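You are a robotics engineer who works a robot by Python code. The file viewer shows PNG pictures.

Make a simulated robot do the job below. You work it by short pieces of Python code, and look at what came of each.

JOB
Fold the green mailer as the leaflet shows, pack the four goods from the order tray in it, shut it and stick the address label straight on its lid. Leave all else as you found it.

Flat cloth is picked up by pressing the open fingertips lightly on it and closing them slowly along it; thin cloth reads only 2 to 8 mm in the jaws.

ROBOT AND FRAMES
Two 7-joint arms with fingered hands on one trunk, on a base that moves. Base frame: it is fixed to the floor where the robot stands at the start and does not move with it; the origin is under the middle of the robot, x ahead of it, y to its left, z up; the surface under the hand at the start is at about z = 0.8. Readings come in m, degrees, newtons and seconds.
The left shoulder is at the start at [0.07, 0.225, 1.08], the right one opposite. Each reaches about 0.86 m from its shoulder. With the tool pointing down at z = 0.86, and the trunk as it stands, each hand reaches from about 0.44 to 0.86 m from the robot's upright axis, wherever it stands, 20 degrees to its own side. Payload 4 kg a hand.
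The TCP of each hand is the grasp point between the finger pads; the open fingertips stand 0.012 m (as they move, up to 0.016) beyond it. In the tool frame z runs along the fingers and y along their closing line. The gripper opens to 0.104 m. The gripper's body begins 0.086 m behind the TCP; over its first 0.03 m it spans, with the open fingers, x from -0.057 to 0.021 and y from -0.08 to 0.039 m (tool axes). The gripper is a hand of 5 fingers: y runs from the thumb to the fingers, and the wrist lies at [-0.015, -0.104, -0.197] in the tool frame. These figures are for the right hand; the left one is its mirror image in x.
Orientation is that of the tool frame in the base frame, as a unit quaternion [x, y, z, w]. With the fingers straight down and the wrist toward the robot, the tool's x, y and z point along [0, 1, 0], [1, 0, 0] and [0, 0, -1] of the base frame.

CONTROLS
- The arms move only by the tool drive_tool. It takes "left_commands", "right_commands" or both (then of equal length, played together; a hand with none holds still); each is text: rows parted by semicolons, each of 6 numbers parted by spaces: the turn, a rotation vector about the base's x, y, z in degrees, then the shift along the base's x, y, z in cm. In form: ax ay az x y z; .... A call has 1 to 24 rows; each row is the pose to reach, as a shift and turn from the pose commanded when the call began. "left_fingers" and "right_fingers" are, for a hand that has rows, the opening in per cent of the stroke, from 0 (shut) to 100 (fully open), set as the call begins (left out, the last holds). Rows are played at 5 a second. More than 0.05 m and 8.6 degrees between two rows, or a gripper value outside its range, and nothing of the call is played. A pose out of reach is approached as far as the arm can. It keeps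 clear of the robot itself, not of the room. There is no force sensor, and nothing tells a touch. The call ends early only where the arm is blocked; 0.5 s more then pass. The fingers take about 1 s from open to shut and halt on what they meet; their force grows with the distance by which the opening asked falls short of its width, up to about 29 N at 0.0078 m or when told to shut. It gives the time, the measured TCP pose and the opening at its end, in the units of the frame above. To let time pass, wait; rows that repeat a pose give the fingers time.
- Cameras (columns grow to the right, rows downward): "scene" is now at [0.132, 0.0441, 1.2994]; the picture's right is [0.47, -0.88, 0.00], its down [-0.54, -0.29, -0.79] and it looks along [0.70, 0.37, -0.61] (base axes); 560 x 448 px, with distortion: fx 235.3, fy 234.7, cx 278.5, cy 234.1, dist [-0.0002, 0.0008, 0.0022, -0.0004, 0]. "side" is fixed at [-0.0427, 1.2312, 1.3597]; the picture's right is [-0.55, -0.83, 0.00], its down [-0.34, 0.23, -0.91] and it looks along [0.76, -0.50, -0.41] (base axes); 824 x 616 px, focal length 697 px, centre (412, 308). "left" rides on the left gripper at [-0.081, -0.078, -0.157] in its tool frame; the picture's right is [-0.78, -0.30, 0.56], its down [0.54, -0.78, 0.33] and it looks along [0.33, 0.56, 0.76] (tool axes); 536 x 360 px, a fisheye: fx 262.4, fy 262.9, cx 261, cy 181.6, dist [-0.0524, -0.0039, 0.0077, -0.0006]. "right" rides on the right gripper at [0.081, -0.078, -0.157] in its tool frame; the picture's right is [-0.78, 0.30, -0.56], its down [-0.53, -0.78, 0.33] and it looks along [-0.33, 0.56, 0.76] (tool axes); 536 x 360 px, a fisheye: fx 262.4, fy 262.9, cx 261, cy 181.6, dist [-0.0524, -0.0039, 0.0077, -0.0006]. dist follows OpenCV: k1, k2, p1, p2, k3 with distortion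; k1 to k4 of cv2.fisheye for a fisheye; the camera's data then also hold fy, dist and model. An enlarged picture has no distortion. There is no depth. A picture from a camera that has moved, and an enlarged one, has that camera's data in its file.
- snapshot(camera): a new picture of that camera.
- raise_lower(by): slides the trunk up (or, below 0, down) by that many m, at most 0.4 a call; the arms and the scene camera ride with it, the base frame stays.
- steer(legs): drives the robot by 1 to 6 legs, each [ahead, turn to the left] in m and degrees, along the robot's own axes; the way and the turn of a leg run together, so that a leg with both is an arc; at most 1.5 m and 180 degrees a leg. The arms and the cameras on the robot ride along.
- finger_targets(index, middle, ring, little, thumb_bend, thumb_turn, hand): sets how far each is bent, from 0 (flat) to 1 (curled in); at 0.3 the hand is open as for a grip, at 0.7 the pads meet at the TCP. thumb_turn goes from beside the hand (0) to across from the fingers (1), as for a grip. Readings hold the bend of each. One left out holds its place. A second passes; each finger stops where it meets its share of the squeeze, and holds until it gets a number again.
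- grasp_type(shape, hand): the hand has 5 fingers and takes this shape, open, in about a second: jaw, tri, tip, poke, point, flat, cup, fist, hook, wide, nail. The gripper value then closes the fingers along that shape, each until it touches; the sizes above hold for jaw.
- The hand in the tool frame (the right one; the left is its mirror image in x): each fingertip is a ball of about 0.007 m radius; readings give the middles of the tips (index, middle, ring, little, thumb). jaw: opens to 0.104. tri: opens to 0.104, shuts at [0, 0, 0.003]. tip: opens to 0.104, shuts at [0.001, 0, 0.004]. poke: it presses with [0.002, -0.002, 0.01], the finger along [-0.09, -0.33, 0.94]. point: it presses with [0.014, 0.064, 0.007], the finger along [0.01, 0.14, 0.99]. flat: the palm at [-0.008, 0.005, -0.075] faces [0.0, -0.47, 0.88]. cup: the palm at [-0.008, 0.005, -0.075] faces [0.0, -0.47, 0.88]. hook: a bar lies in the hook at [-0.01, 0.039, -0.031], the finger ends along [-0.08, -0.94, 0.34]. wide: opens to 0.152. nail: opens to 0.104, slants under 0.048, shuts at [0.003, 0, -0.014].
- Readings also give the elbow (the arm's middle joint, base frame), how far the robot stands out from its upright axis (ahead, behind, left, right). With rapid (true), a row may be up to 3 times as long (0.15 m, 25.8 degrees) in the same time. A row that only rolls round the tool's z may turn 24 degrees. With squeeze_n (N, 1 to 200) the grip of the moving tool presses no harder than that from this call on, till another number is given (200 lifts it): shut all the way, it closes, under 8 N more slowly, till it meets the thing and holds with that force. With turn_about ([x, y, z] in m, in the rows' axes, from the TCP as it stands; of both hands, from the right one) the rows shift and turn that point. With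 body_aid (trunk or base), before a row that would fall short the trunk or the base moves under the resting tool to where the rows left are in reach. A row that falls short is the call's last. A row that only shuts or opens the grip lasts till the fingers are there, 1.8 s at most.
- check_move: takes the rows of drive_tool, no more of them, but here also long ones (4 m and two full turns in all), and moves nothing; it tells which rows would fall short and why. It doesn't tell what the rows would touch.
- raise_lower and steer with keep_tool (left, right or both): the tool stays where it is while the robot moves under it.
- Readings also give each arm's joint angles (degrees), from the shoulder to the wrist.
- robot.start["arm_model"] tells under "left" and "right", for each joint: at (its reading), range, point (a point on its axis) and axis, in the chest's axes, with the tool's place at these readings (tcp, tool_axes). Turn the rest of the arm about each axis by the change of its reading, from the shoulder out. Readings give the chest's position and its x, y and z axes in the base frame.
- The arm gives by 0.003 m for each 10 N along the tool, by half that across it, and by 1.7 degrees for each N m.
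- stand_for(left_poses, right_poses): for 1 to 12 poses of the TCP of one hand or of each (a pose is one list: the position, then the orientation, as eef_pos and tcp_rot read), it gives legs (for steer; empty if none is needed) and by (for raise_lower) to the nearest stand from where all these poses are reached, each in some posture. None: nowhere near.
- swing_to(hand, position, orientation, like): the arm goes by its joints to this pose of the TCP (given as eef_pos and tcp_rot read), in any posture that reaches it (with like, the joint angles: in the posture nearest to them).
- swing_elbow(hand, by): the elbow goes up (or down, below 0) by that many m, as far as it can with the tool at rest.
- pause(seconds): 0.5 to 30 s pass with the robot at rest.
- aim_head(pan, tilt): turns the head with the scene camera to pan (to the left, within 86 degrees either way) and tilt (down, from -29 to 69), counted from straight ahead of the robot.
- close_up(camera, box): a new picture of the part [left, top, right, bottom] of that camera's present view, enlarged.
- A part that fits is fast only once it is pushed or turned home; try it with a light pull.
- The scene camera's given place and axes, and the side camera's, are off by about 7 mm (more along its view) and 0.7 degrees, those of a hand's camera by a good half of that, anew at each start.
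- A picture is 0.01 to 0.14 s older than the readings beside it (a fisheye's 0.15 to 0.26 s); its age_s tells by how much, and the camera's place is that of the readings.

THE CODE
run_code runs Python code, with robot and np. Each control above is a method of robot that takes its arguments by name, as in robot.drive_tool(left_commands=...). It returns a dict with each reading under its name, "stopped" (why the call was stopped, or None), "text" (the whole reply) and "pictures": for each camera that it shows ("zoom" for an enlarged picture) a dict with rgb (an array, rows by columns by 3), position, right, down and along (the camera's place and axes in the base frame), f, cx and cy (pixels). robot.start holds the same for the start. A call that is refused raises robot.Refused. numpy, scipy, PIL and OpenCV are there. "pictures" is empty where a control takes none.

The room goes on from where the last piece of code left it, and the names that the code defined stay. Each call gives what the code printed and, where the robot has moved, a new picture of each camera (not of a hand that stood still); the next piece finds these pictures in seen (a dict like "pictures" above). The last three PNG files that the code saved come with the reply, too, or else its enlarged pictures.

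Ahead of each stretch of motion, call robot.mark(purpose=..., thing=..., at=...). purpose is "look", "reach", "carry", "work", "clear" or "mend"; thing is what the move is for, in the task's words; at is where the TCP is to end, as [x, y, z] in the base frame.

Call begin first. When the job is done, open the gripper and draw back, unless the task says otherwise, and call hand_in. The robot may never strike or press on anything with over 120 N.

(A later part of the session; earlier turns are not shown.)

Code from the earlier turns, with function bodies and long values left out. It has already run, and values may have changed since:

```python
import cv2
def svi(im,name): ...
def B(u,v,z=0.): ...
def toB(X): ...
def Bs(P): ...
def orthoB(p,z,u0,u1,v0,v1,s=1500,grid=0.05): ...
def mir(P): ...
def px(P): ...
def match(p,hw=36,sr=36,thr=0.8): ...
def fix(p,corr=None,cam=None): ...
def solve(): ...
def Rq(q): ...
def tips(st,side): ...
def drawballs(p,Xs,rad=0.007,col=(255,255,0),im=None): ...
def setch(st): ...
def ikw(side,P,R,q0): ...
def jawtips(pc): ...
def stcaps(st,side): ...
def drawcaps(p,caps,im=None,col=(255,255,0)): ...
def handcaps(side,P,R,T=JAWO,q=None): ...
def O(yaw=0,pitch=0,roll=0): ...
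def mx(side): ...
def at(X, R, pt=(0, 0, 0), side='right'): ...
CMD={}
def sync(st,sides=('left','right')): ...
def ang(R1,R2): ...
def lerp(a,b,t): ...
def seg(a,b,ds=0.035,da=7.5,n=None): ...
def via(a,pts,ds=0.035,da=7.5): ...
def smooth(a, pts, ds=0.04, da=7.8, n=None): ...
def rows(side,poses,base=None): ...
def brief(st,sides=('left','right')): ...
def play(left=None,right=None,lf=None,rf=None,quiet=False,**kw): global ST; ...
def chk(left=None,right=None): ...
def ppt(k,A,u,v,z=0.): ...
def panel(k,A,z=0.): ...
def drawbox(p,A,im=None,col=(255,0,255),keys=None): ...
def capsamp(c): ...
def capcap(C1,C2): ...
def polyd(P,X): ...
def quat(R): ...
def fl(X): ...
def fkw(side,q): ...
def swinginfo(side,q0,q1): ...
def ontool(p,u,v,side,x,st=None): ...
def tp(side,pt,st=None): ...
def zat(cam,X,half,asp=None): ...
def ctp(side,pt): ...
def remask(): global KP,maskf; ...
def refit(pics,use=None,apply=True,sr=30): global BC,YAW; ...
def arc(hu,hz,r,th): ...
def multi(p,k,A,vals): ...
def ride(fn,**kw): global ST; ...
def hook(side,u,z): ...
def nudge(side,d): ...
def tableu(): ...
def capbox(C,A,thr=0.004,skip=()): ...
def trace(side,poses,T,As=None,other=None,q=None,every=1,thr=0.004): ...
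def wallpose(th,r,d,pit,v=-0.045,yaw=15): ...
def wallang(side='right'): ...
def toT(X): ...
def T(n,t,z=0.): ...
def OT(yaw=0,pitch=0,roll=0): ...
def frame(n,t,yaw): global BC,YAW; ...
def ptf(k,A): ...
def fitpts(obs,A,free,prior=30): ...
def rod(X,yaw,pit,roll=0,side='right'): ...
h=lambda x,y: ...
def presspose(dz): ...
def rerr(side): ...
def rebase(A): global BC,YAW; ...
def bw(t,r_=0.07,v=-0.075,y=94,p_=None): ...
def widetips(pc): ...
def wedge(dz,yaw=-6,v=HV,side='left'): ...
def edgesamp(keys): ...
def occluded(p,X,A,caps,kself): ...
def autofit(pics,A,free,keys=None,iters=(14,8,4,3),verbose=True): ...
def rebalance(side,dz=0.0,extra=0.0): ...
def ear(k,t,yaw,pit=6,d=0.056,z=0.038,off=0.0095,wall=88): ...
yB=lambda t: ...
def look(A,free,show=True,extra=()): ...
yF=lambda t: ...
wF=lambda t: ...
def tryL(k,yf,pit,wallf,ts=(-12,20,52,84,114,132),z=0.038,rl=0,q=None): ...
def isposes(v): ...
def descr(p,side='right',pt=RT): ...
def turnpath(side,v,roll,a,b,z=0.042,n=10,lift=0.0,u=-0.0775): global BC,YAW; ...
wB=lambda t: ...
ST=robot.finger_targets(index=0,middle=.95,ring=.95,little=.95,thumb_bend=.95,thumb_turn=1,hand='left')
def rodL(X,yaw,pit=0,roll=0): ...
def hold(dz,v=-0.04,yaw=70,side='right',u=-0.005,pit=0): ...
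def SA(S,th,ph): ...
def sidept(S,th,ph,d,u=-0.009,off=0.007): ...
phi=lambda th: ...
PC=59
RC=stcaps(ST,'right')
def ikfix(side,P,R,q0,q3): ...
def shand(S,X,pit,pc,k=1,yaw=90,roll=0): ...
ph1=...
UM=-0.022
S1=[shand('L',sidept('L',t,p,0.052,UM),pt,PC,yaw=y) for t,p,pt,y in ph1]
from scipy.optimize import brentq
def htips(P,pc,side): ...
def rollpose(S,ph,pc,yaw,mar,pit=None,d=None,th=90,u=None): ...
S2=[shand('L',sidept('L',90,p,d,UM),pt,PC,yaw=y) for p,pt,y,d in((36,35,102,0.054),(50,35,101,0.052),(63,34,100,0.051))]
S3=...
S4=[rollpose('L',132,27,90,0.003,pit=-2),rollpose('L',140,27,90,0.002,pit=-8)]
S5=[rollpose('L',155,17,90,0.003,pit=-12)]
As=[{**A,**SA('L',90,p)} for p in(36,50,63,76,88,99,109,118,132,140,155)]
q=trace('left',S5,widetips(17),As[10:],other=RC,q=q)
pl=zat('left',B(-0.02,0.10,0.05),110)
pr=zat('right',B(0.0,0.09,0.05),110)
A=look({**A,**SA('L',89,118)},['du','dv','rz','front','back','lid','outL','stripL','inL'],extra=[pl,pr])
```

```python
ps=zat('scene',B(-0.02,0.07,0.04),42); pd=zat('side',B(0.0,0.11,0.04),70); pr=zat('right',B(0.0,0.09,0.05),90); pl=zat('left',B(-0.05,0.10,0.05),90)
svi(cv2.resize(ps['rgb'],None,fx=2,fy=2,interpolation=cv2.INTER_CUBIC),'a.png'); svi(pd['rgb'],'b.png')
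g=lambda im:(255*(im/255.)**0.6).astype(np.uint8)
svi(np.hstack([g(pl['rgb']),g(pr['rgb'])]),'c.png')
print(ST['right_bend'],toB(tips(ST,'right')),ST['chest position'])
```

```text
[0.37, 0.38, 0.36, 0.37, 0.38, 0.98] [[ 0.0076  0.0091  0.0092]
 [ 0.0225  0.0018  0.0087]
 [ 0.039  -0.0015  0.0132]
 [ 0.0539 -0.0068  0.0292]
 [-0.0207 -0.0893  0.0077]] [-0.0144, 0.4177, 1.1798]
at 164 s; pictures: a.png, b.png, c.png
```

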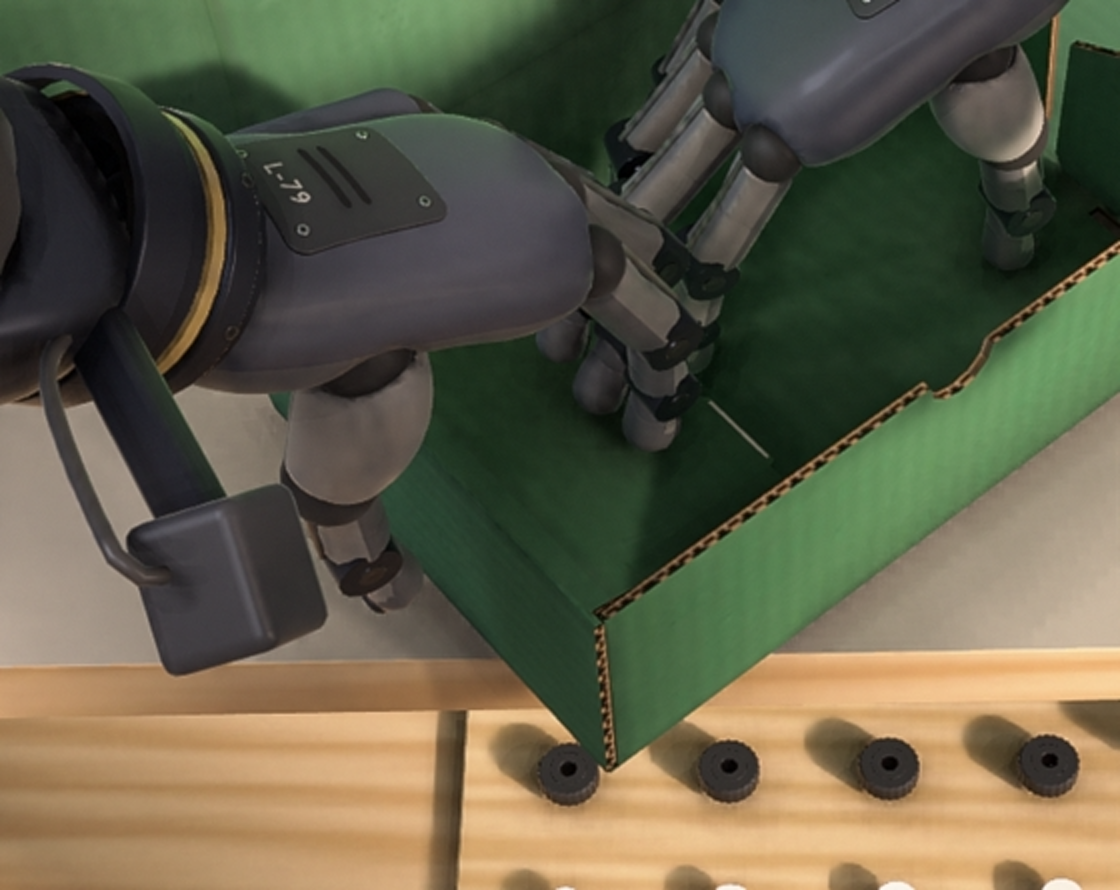

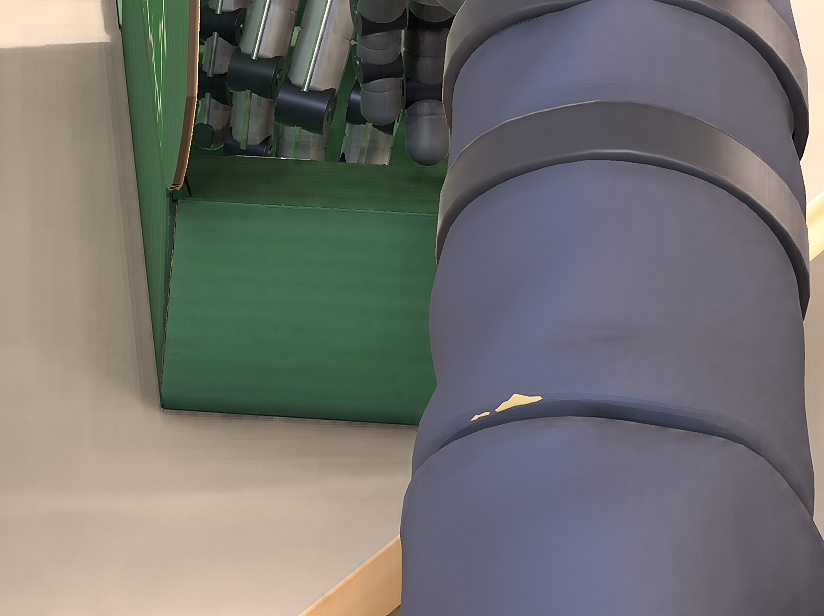

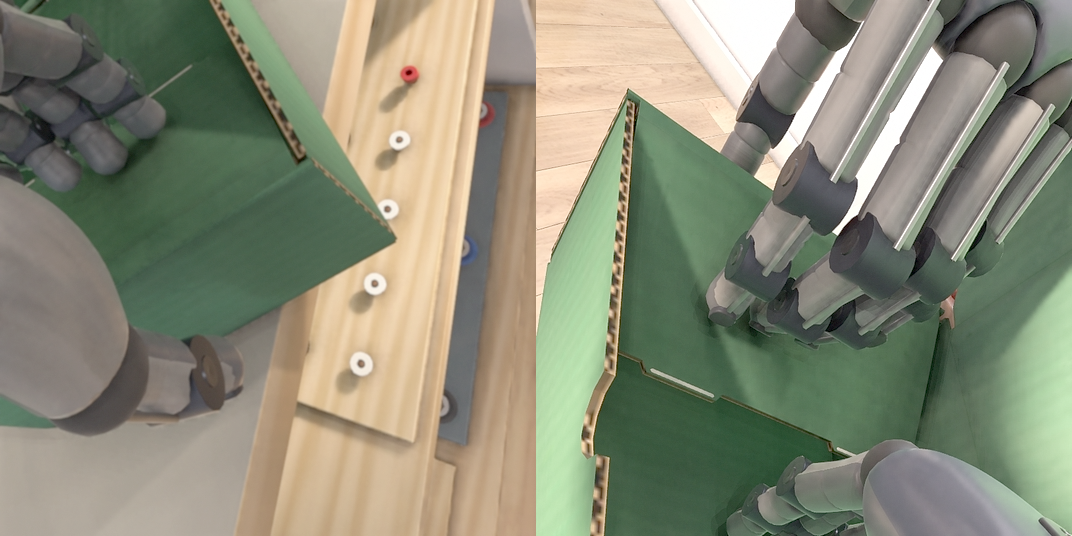

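```python
sc=zat('scene',B(0,0,0.09),95); sd=zat('side',B(0,0,0.09),150); pr2=zat('right',B(0.0,0.05,0.05),170)
A1=autofit([sc,sd,pr2],{**A,**SA('L',90,110)},['du','dv','rz','front','back','lid'],keys=['front','back','lid','tuck','dustL','dustR','outR','inR','stripR'])
A1b=autofit([sc,sd,pr2],A1,['du','dv','rz','dz','rx','ry','front','back','lid'],keys=['front','back','lid','tuck','dustL','dustR','outR','inR','stripR'])
obs=[(pr,'inL',-0.025,0.271,722-536,397),(pr,'inL',-0.056,0.271,641-536,363),(pr,'inL',0.025,0.271,831-536,442),(pr,'outL',-0.078,0.193,629-536,92),
     (ps,'inL',-0.056,0.274,*h(768,457)),(ps,'inL',-0.025,0.274,*h(710,402)),(pl,'inL',-0.056,0.274,191,66),(pl,'outL',-0.078,0.193,311,160)]
A2=fitpts(obs,A1,['outL','stripL','inL']); print(A2)
svi(np.hstack([drawbox(pl,A2,g(pl['rgb'])),drawbox(pr,A2,g(pr['rgb']))]),'c.png'); svi(cv2.resize(drawbox(ps,A2),None,fx=2,fy=2),'a.png'); svi(drawbox(pd,A2),'b.png')
```

```text
n [50, 58, 17] med 0.67 {'front': 93.2, 'back': 86.9, 'earBR': 86.2, 'earFR': 87.3, 'earBL': 86.9, 'earFL': 89.8, 'lid': 0.0, 'outL': 90.0, 'stripL': 55.0, 'inL': 55.0, 'du': -1.8, 'dv': -10.5, 'rz': 2.4}
n [49, 56, 19] med 0.27 {'front': 97.0, 'back': 84.7, 'earBR': 86.2, 'earFR': 87.3, 'earBL': 86.9, 'earFL': 89.8, 'lid': -0.6, 'outL': 90.0, 'stripL': 55.0, 'inL': 55.0, 'du': -0.1, 'dv': -13.1, 'rz': 2.3, 'dz': -2.4, 'rx': -0.6, 'ry': -3.0}
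res [3.2 4.  3.8 6.6 3.9 4.7 5.1 2.1]
{'front': 93.2, 'back': 86.9, 'earBR': 86.2, 'earFR': 87.3, 'earBL': 86.9, 'earFL': 89.8, 'lid': 0.0, 'outL': 91.8, 'stripL': 84.7, 'inL': 25.1, 'du': -1.8, 'dv': -10.5, 'rz': 2.4}
{'front': 93.2, 'back': 86.9, 'earBR': 86.2, 'earFR': 87.3, 'earBL': 86.9, 'earFL': 89.8, 'lid': 0.0, 'outL': 91.8, 'stripL': 84.7, 'inL': 25.1, 'du': -1.8, 'dv': -10.5, 'rz': 2.4}
at 164 s; pictures: c.png, a.png, b.png
```

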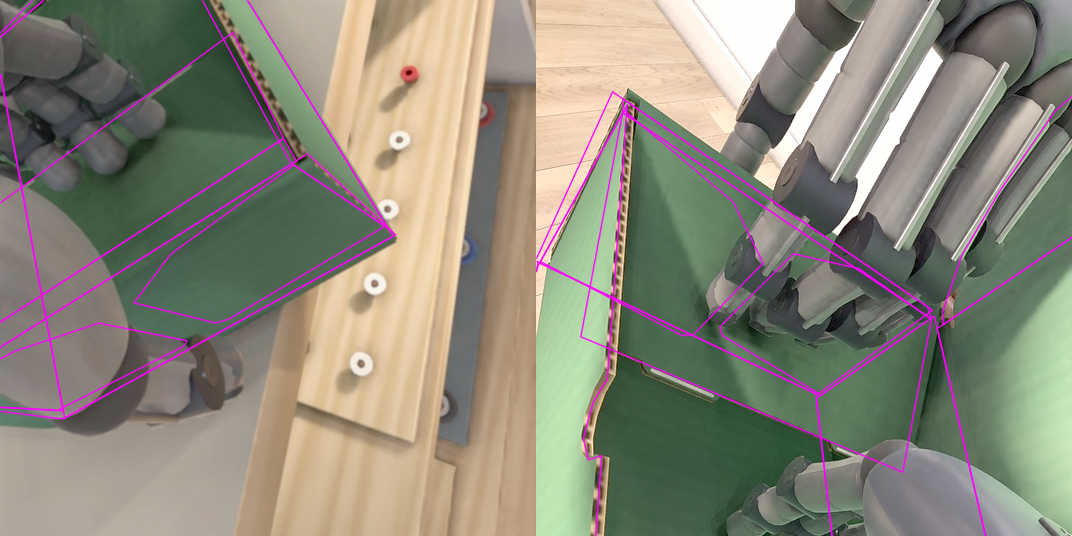

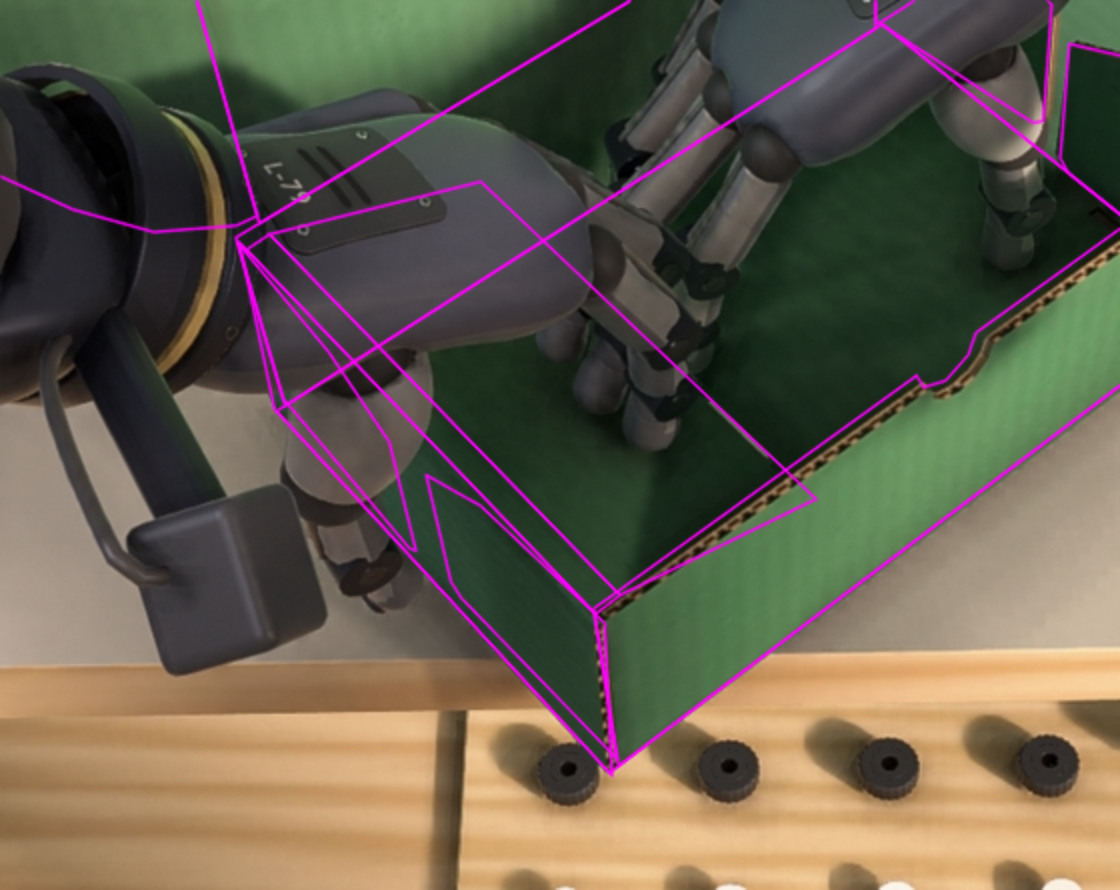

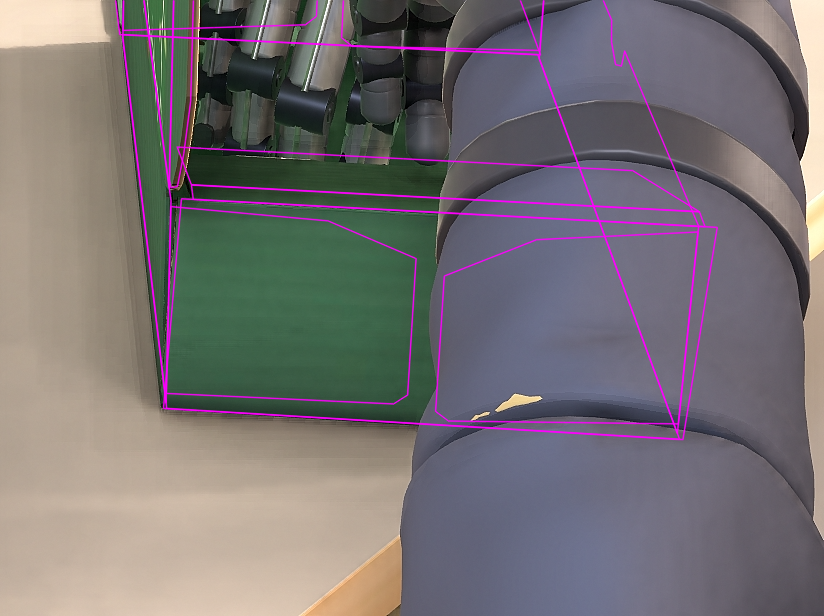

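```python
rebase({'du':-1.5,'dv':-10.5,'rz':2.4}); A.update(front=90.5,back=87.3,lid=0)
def SA(S,th,ph): st=min(ph*0.8,88); return {'out'+S:th,'strip'+S:st,'in'+S:ph-st}
print(toB(tips(ST,'left')),toB(CMD['left'][0]))
UM=-0.02
S4=[shand('L',sidept('L',90,126,0.044,UM),2,27,yaw=91),rollpose('L',136,27,90,0.002,pit=0)]
S5=[rollpose('L',158,18,90,0.002,pit=-3)]
S6=[rollpose('L',179,7.5,90,0.001,pit=-4)]
for p in S4+S5+S6: print(toB(p[0]))
robot.mark(purpose='work',thing='left inner panel of the mailer',at=list(map(float,S4[-1][0])))
play(left=S4,lf=27)
print(rerr('left'),rerr('right'),toB(tips(ST,'left')),toB(np.array(ST['right_eef_pos'])))
def views(S='L',hs=42):
    s=1 if S=='L' else -1; a,b=('left','right') if S=='L' else ('right','left')
    ps=zat('scene',B(-0.02,0.07*s,0.04),hs); pr=zat(b,B(0.0,0.09*s,0.04),90); pl=zat(a,B(-0.05,0.10*s,0.04),90)
    svi(cv2.resize(g(ps['rgb']),None,fx=1.5,fy=1.5,interpolation=cv2.INTER_CUBIC),'a.png'); svi(np.hstack([g(pl['rgb']),g(pr['rgb'])]),'c.png'); return ps,pl,pr
def boxfit(A,S='L',free=('du','dv','rz','back')):
    o='R' if S=='L' else 'L'
    return autofit([zat('scene',B(0,0,0.09),95),zat('side',B(0,0,0.09),150)],A,list(free),keys=['front','back','lid','tuck','dustL','dustR','out'+o,'in'+o,'strip'+o])
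A1=boxfit({**A,**SA('L',90,136)}); ps,pl,pr=views()
```

```text
centre n,t [ 0.099  -0.0078] yaw 39.9
[[-0.0358  0.0665  0.0644]
 [-0.017   0.0696  0.0643]
 [-0.0018  0.0696  0.0684]
 [ 0.015   0.0683  0.0806]
 [-0.0246  0.144   0.0572]] [-0.0269  0.1061  0.0636]
136 27 pit 0 d 0.046 [-0.02   0.073  0.045] [-0.031  0.129  0.047]
158 18 pit -3 d 0.044 [-0.02   0.087  0.035] [-0.031  0.129  0.039]
179 7.5 pit -4 d 0.047 [-0.02   0.102  0.026] [-0.031  0.128  0.029]
[-0.0304  0.0986  0.0614]
[-0.0308  0.1005  0.054 ]
[-0.0308  0.107   0.044 ]
[-0.0308  0.114   0.0328]
left B [-0.0315  0.0995  0.0548] err mm [-0.6 -1.   0.8] ang 0.7 w 0.0422 q [ 40  36 -53 115  47 -70  12] bend [0.54, 0.53, 0.56, 0.56, 0.54, 1.0]
[-0.67  0.19  0.05] [ 0.32 -0.46  0.19] [[-0.038   0.0721  0.0512]
 [-0.0214  0.0705  0.0513]
 [-0.0045  0.0735  0.0556]
 [ 0.0117  0.0727  0.0679]
 [-0.0313  0.1266  0.052 ]] [-0.0037 -0.0299  0.0117]
n [49, 58] med 0.6 {'front': 90.5, 'back': 87.4, 'earBR': 86.2, 'earFR': 87.3, 'earBL': 86.9, 'earFL': 89.8, 'lid': 0.0, 'outL': 90.0, 'stripL': 88.0, 'inL': 48.0, 'du': 1.4, 'dv': 0.2, 'rz': -0.3}
at 165 s; pictures: scene, right, left, side, a.png, c.png
```

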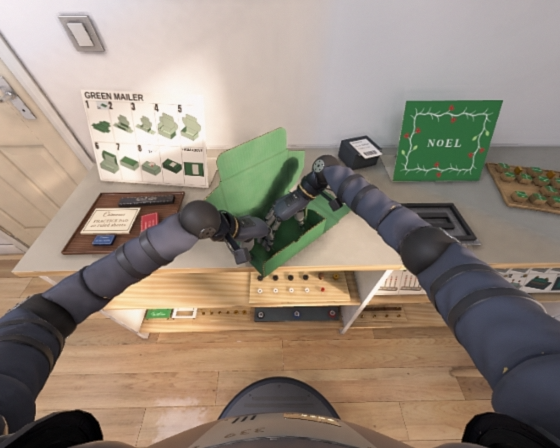

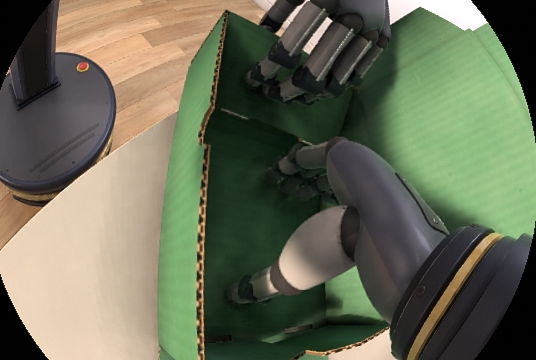

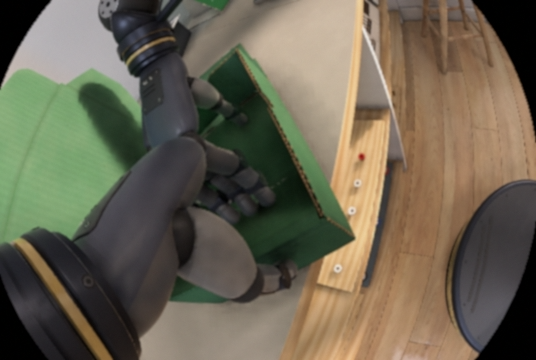

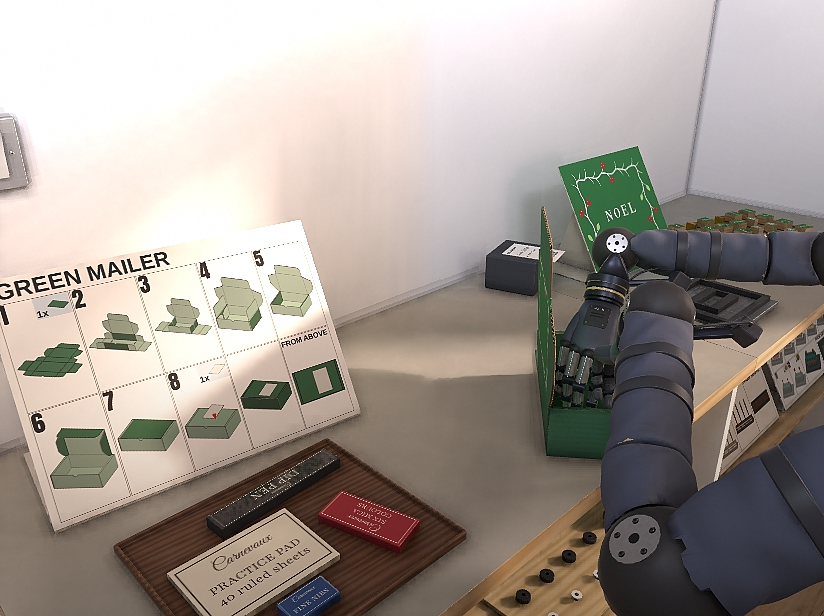

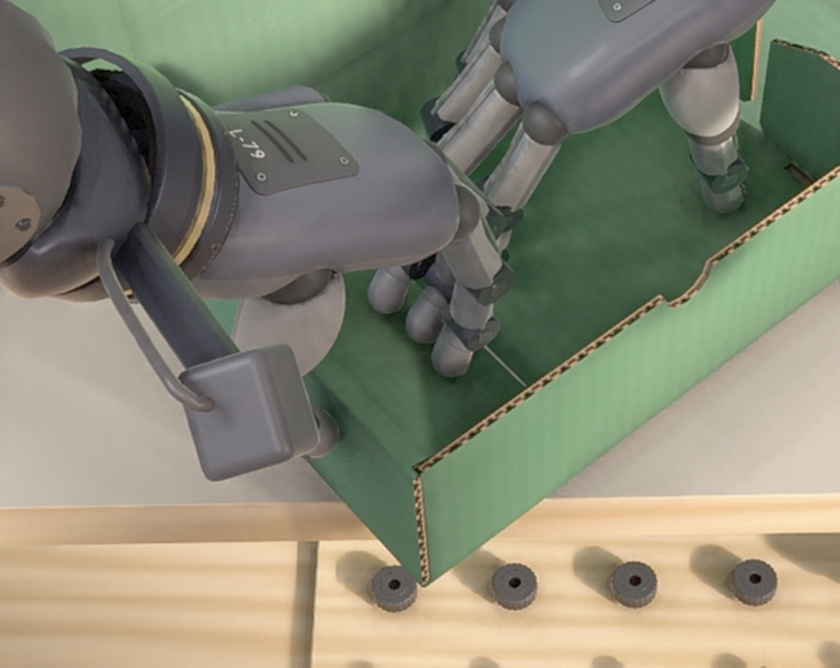

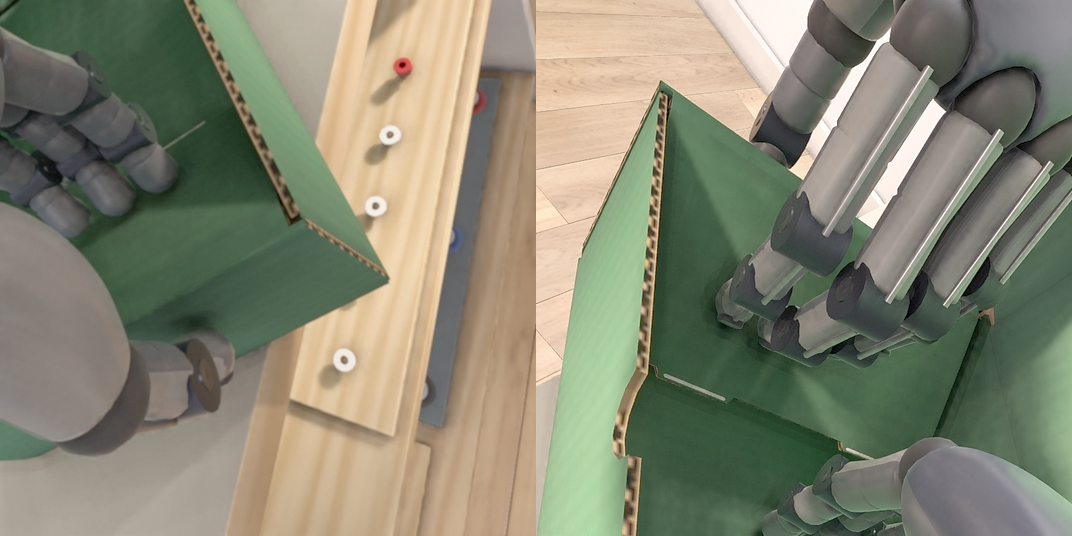

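```python
print(np.array(ST['left_fingertips']), widetips(27))
S5=[(B(-0.031,0.1045,0.046),O(-90,-1.5)),(B(-0.031,0.1075,0.040),O(-90,-3))]
S6=[(B(-0.031,0.112,0.035),O(-90,-4)),(B(-0.031,0.1135,0.032),O(-90,-4))]
robot.mark(purpose='work',thing='left inner panel of the mailer',at=list(map(float,S6[-1][0])))
play(left=S5,lf=18); print(rerr('left'),toB(tips(ST,'left'))[[0,1,2,4]])
if ST['left_width']<0.034:
    play(left=S6,lf=9); print(rerr('left'),toB(tips(ST,'left'))[[0,1,2,4]])
A1=boxfit({**A,**SA('L',90,170)}); ps,pl,pr=views()
```

```text
[[-0.0065  0.0273  0.0039]
 [ 0.0101  0.029   0.0038]
 [ 0.0269  0.026  -0.0006]
 [ 0.0431  0.027  -0.0129]
 [ 0.0002 -0.0271  0.0025]] [[ 0.006   0.0275  0.0084]
 [-0.011   0.0275  0.0088]
 [-0.0274  0.0285  0.0048]
 [-0.0424  0.0285 -0.01  ]
 [ 0.     -0.0285  0.0074]]
left B [-0.0318  0.1069  0.0417] err mm [-0.8 -0.6  1.7] ang 0.6 w 0.0351 q [ 40  35 -54 114  47 -72  12] bend [0.58, 0.56, 0.59, 0.59, 0.58, 1.0]
[-0.45  0.32  0.06] [[-0.0379  0.0838  0.0381]
 [-0.0208  0.0809  0.0371]
 [-0.0048  0.0838  0.0404]
 [-0.0317  0.1273  0.0406]]
n [49, 58] med 0.67 {'front': 90.5, 'back': 87.3, 'earBR': 86.2, 'earFR': 87.3, 'earBL': 86.9, 'earFL': 89.8, 'lid': 0.0, 'outL': 90.0, 'stripL': 88.0, 'inL': 82.0, 'du': 1.3, 'dv': 0.4, 'rz': -0.3}
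at 166 s; pictures: scene, right, left, side, a.png, c.png
```

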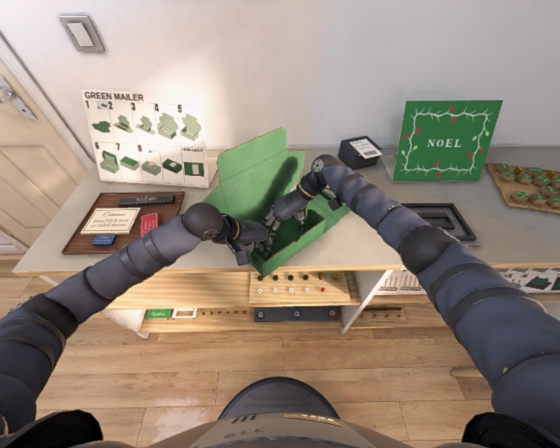

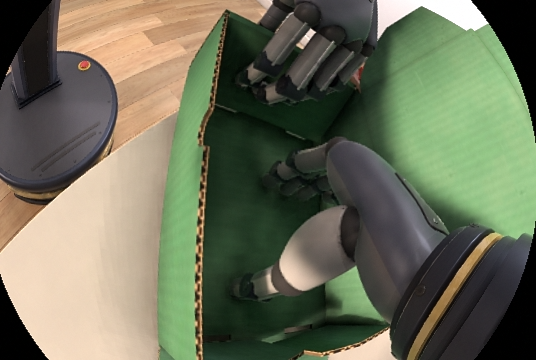

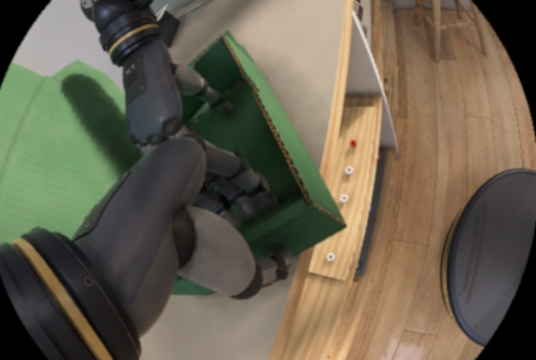

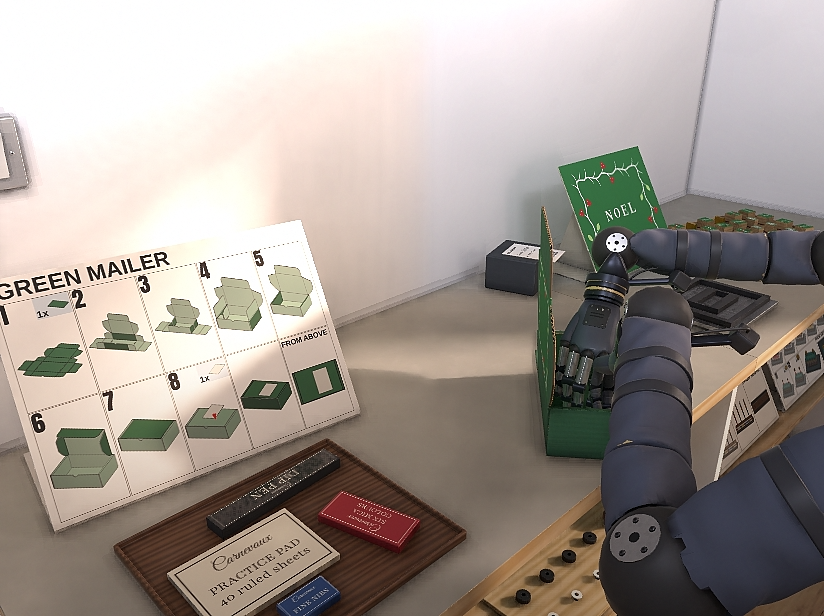

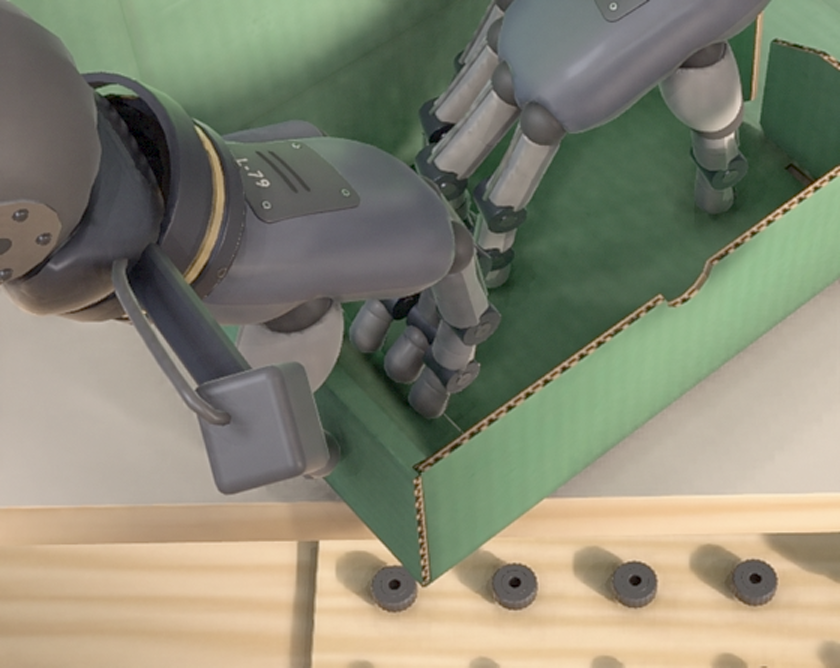

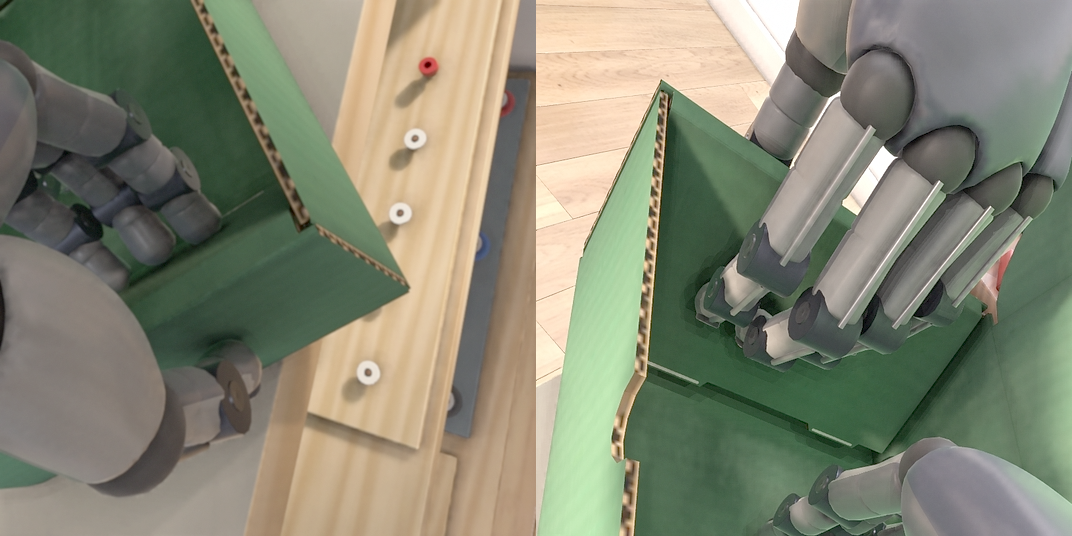

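```python
S6=[(B(-0.031,0.1095,0.033),O(-90,-4)),(B(-0.031,0.1125,0.029),O(-90,-5)),(B(-0.031,0.1135,0.028),O(-90,-5))]
robot.mark(purpose='work',thing='left inner panel of the mailer',at=list(map(float,S6[-1][0])))
play(left=S6,lf=0,squeeze_n=200); print(rerr('left'),toB(tips(ST,'left'))[[0,1,2,4]])
A1=boxfit({**A,**SA('L',90,170)}); ps,pl,pr=views()
```

```text
left B [-0.0319  0.1102  0.0316] err mm [-0.9 -3.3  3.6] ang 0.8 w 0.0292 q [ 40  35 -55 113  47 -72  12] bend [0.59, 0.58, 0.59, 0.63, 0.61, 1.0]
[-0.7   0.27 -0.04] [[-0.0376  0.0899  0.0271]
 [-0.021   0.0887  0.0259]
 [-0.0045  0.0881  0.0303]
 [-0.032   0.1252  0.0315]]
n [52, 58] med 0.36 {'front': 90.5, 'back': 87.3, 'earBR': 86.2, 'earFR': 87.3, 'earBL': 86.9, 'earFL': 89.8, 'lid': 0.0, 'outL': 90.0, 'stripL': 88.0, 'inL': 82.0, 'du': 1.2, 'dv': 0.1, 'rz': -0.3}
at 167 s; pictures: scene, left, side, a.png, c.png
```

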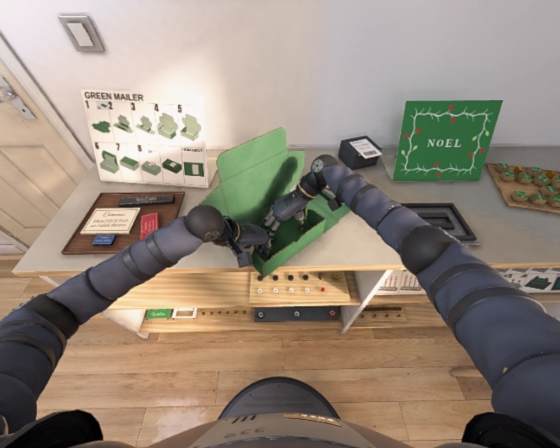

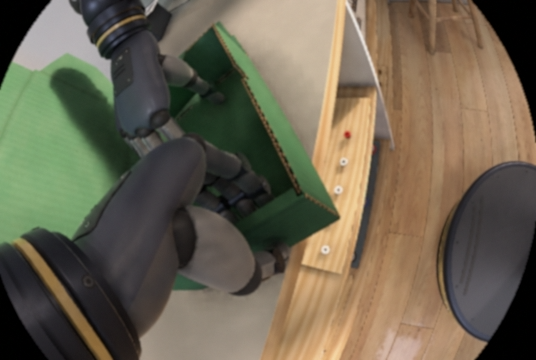

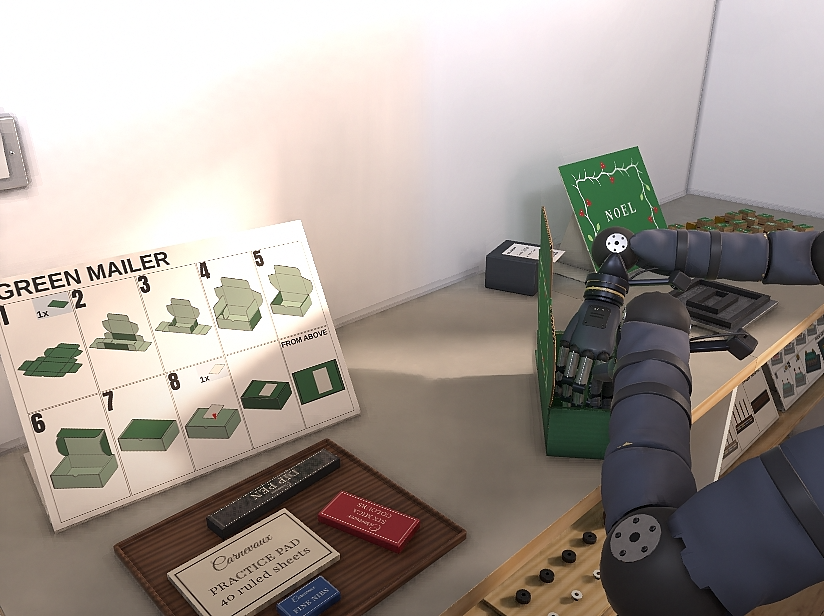

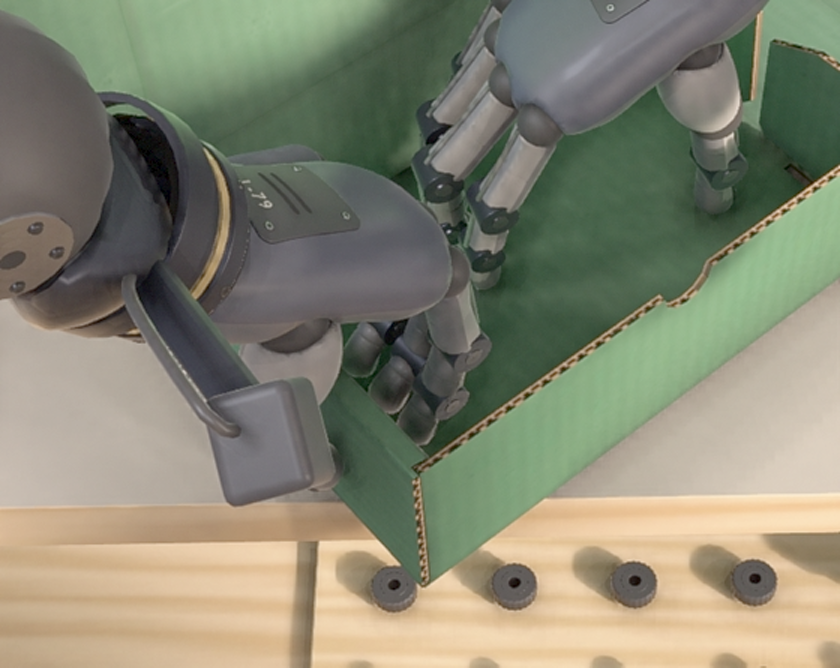

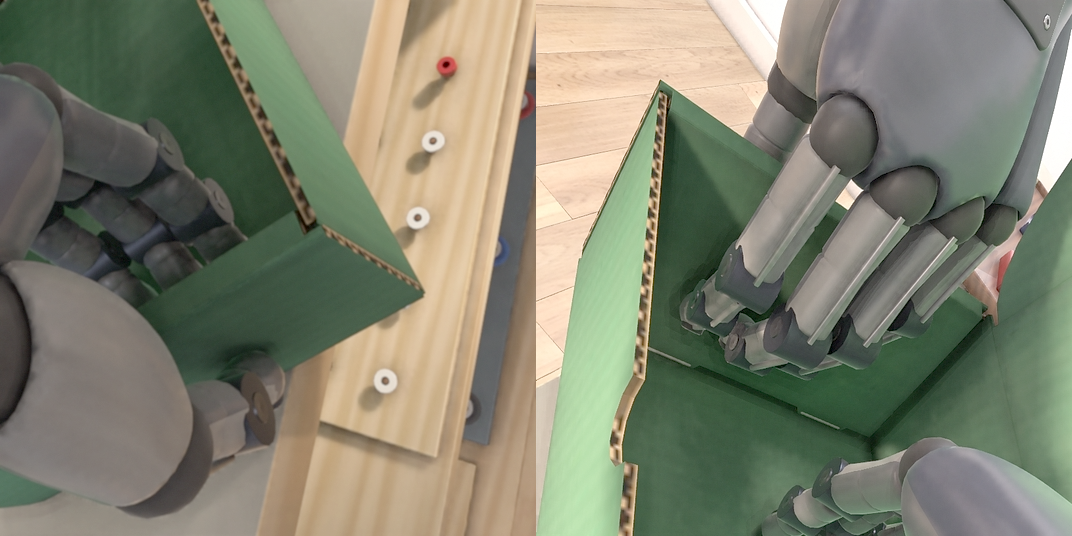

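```python
S7=[(B(-0.031,0.1125,0.033),O(-90,-5)),(B(-0.031,0.1135,0.0355),O(-90,-5))]
robot.mark(purpose='work',thing='left inner panel of the mailer',at=list(map(float,S7[-1][0])))
play(left=S7); print(rerr('left'),toB(tips(ST,'left'))[[0,1,2,4]],toB(np.array(ST['right_eef_pos'])))
A1=boxfit({**A,**SA('L',90,170)}); ps,pl,pr=views()
```

```text
left B [-0.0316  0.1124  0.0334] err mm [-0.6 -1.1 -2.1] ang 0.6 w 0.0244 q [ 40  35 -55 113  48 -73  12] bend [0.6, 0.59, 0.6, 0.64, 0.62, 1.0]
[-0.35  0.48  0.12] [[-0.0371  0.0924  0.028 ]
 [-0.021   0.0917  0.0274]
 [-0.0039  0.0919  0.0313]
 [-0.0318  0.1258  0.0324]] [-0.0018 -0.0283  0.0111]
n [51, 58] med 0.42 {'front': 90.5, 'back': 87.3, 'earBR': 86.2, 'earFR': 87.3, 'earBL': 86.9, 'earFL': 89.8, 'lid': 0.0, 'outL': 90.0, 'stripL': 88.0, 'inL': 82.0, 'du': 1.3, 'dv': 0.5, 'rz': -0.4}
at 168 s; pictures: scene, left, side, a.png, c.png
```

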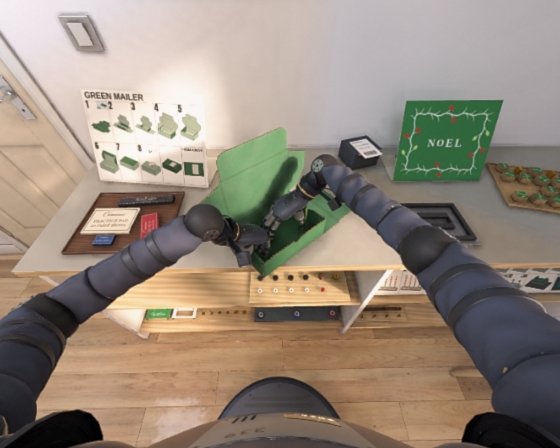

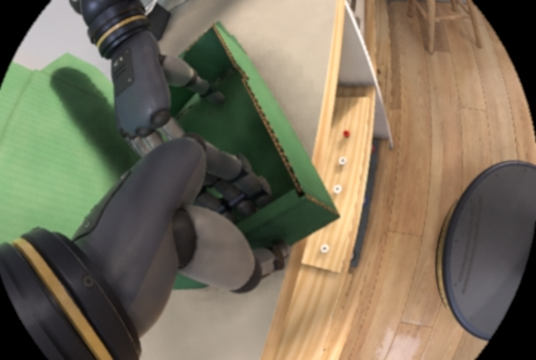

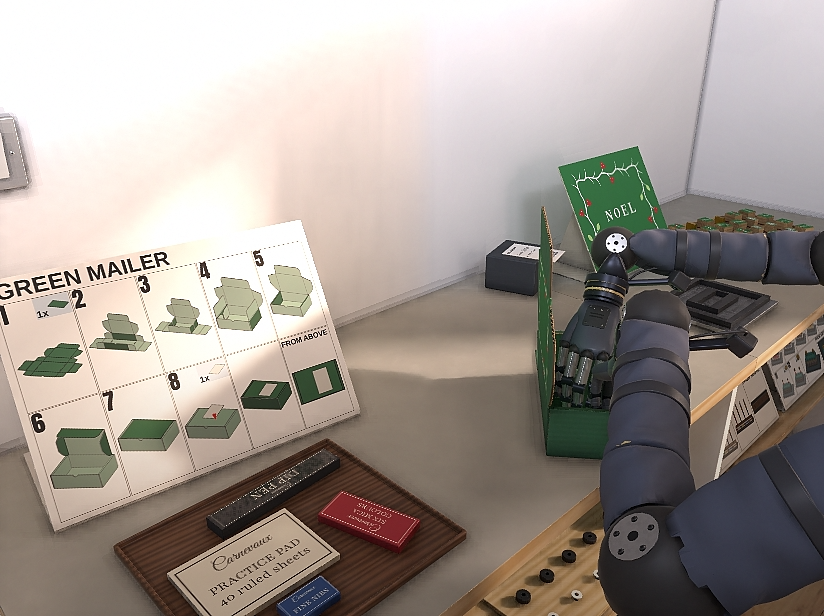

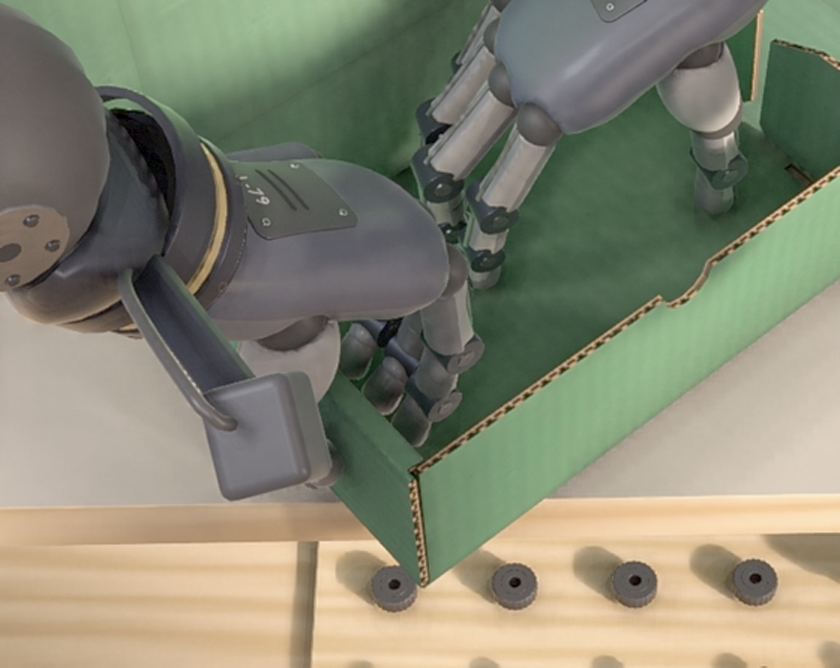

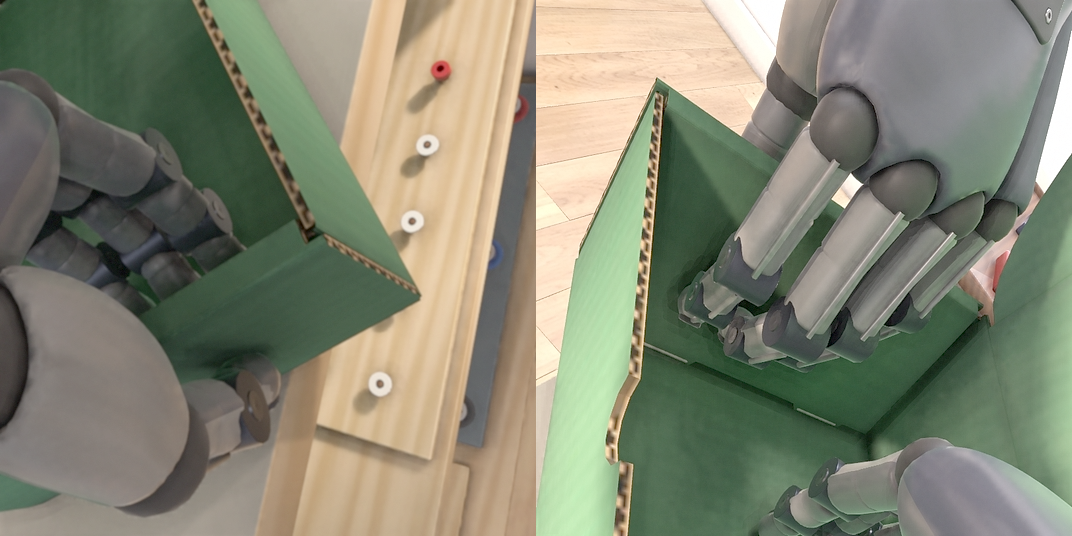

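```python
p1=zat('right',B(0.04,0.095,0.003),30); p2=zat('right',B(-0.04,0.095,0.003),30); p3=zat('left',B(-0.07,0.114,0.072),32); p4=zat('side',B(0.07,0.114,0.07),30); p5=zat('right',B(0.07,0.112,0.06),30); p6=zat('scene',B(-0.07,0.114,0.06),14)
svi(np.hstack([g(p2['rgb']),g(p1['rgb'])]),'a.png'); svi(np.hstack([g(p3['rgb']),g(p5['rgb'])]),'b.png'); svi(np.hstack([cv2.resize(g(p4['rgb']),(600,448)),g(p6['rgb'])]),'c.png')
print(ST['left_fingertips'])
```

```text
Traceback (most recent call last):
  File "code120", line 2, in <module>
    svi(np.hstack([g(p2['rgb']),g(p1['rgb'])]),'a.png'); svi(np.hstack([g(p3['rgb']),g(p5['rgb'])]),'b.png'); svi(np.hstack([cv2.resize(g(p4['rgb']),(600,448)),g(p6['rgb'])]),'c.png')
                                                                                                                  ~~~~~~~~~^^^^^^^^^^^^^^^^^^^^^^^^^^^^^^^^^^^^^^^^^^^^^^^^^^^
ValueError: all the input array dimensions except for the concatenation axis must match exactly, but along dimension 0, the array at index 0 has size 448 and the array at index 1 has size 445
at 168 s; pictures: a.png, b.png
```

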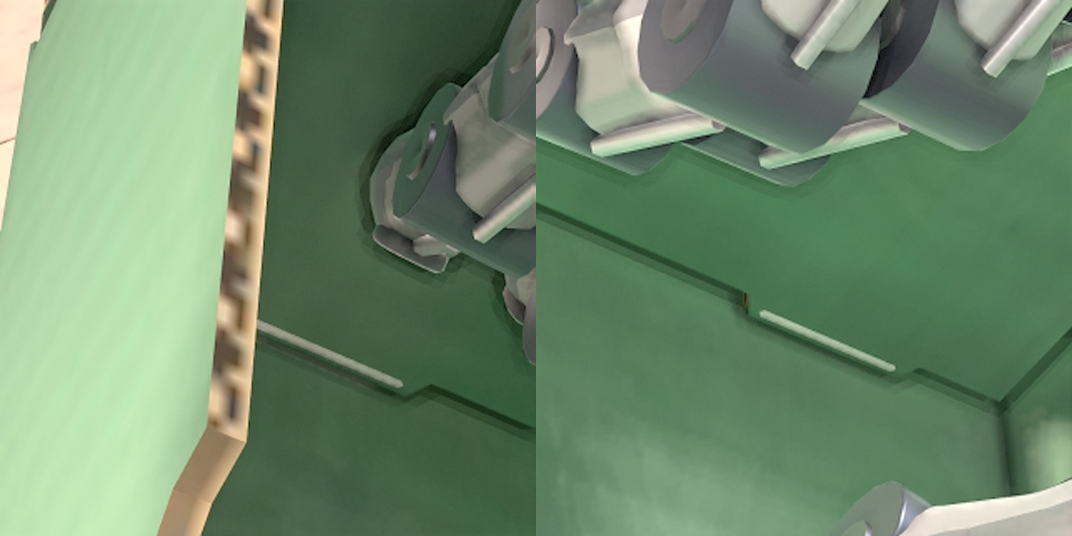

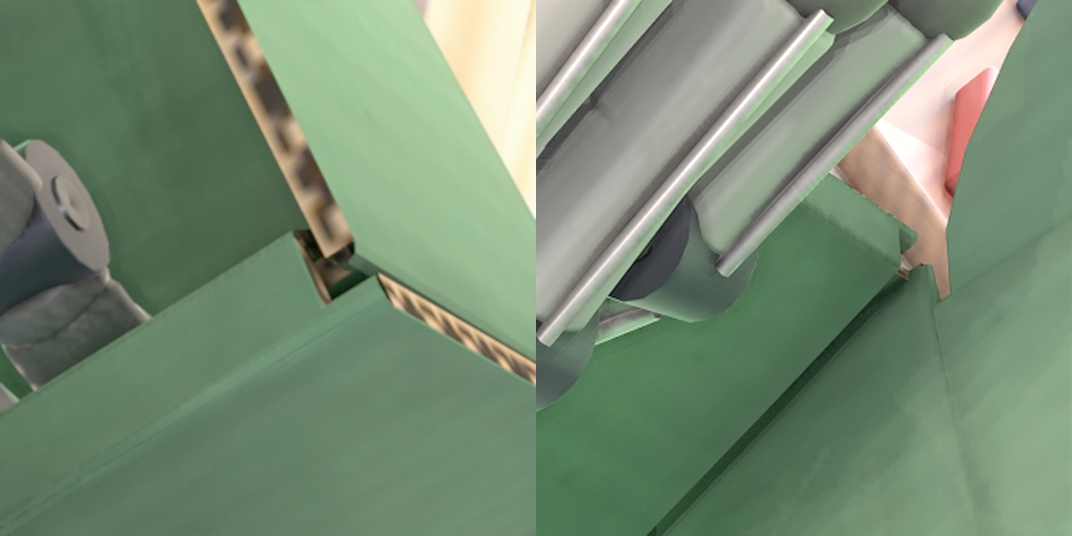

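```python
S8=[(B(-0.031,0.1115,0.030),O(-90,-8)),(B(-0.031,0.1105,0.023),O(-90,-12)),(B(-0.031,0.1100,0.019),O(-90,-14))]
robot.mark(purpose='work',thing='left inner panel of the mailer',at=list(map(float,S8[-1][0])))
play(left=S8,lf=0,squeeze_n=9); print(rerr('left'),toB(tips(ST,'left'))[[0,1,2,4]],toB(np.array(ST['right_eef_pos'])))
tz=toB(tips(ST,'left'))[1,2]
if tz<0.018:
    z0=toB(np.array(ST['left_eef_pos']))[2]
    S9=[(B(-0.031,0.1115,z0+0.002),O(-90,-13.5)),(B(-0.031,0.113,z0+0.004),O(-90,-13)),(B(-0.031,0.114,z0+0.004),O(-90,-13))]
    play(left=S9,lf=0,squeeze_n=200); print(rerr('left'),toB(tips(ST,'left'))[[0,1,2,4]],toB(np.array(ST['right_eef_pos'])))
A1=boxfit({**A,**SA('L',90,170)}); ps,pl,pr=views()
```

```text
left B [-0.0322  0.1074  0.0313] err mm [-1.2 -2.6 12.3] ang 1.5 w 0.0248 q [ 45  30 -58 107  49 -81  12] bend [0.64, 0.62, 0.62, 0.65, 0.61, 1.0]
[-1.52 -0.13  0.07] [[-0.0373  0.0928  0.0251]
 [-0.0213  0.0893  0.024 ]
 [-0.005   0.0894  0.0282]
 [-0.0321  0.1262  0.0325]] [-0.0029 -0.0289  0.0104]
n [45, 57] med 0.38 {'front': 90.5, 'back': 87.4, 'earBR': 86.2, 'earFR': 87.3, 'earBL': 86.9, 'earFL': 89.8, 'lid': 0.0, 'outL': 90.0, 'stripL': 88.0, 'inL': 82.0, 'du': 1.4, 'dv': 0.4, 'rz': -0.4}
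at 169 s; pictures: scene, left, side, a.png, c.png
```

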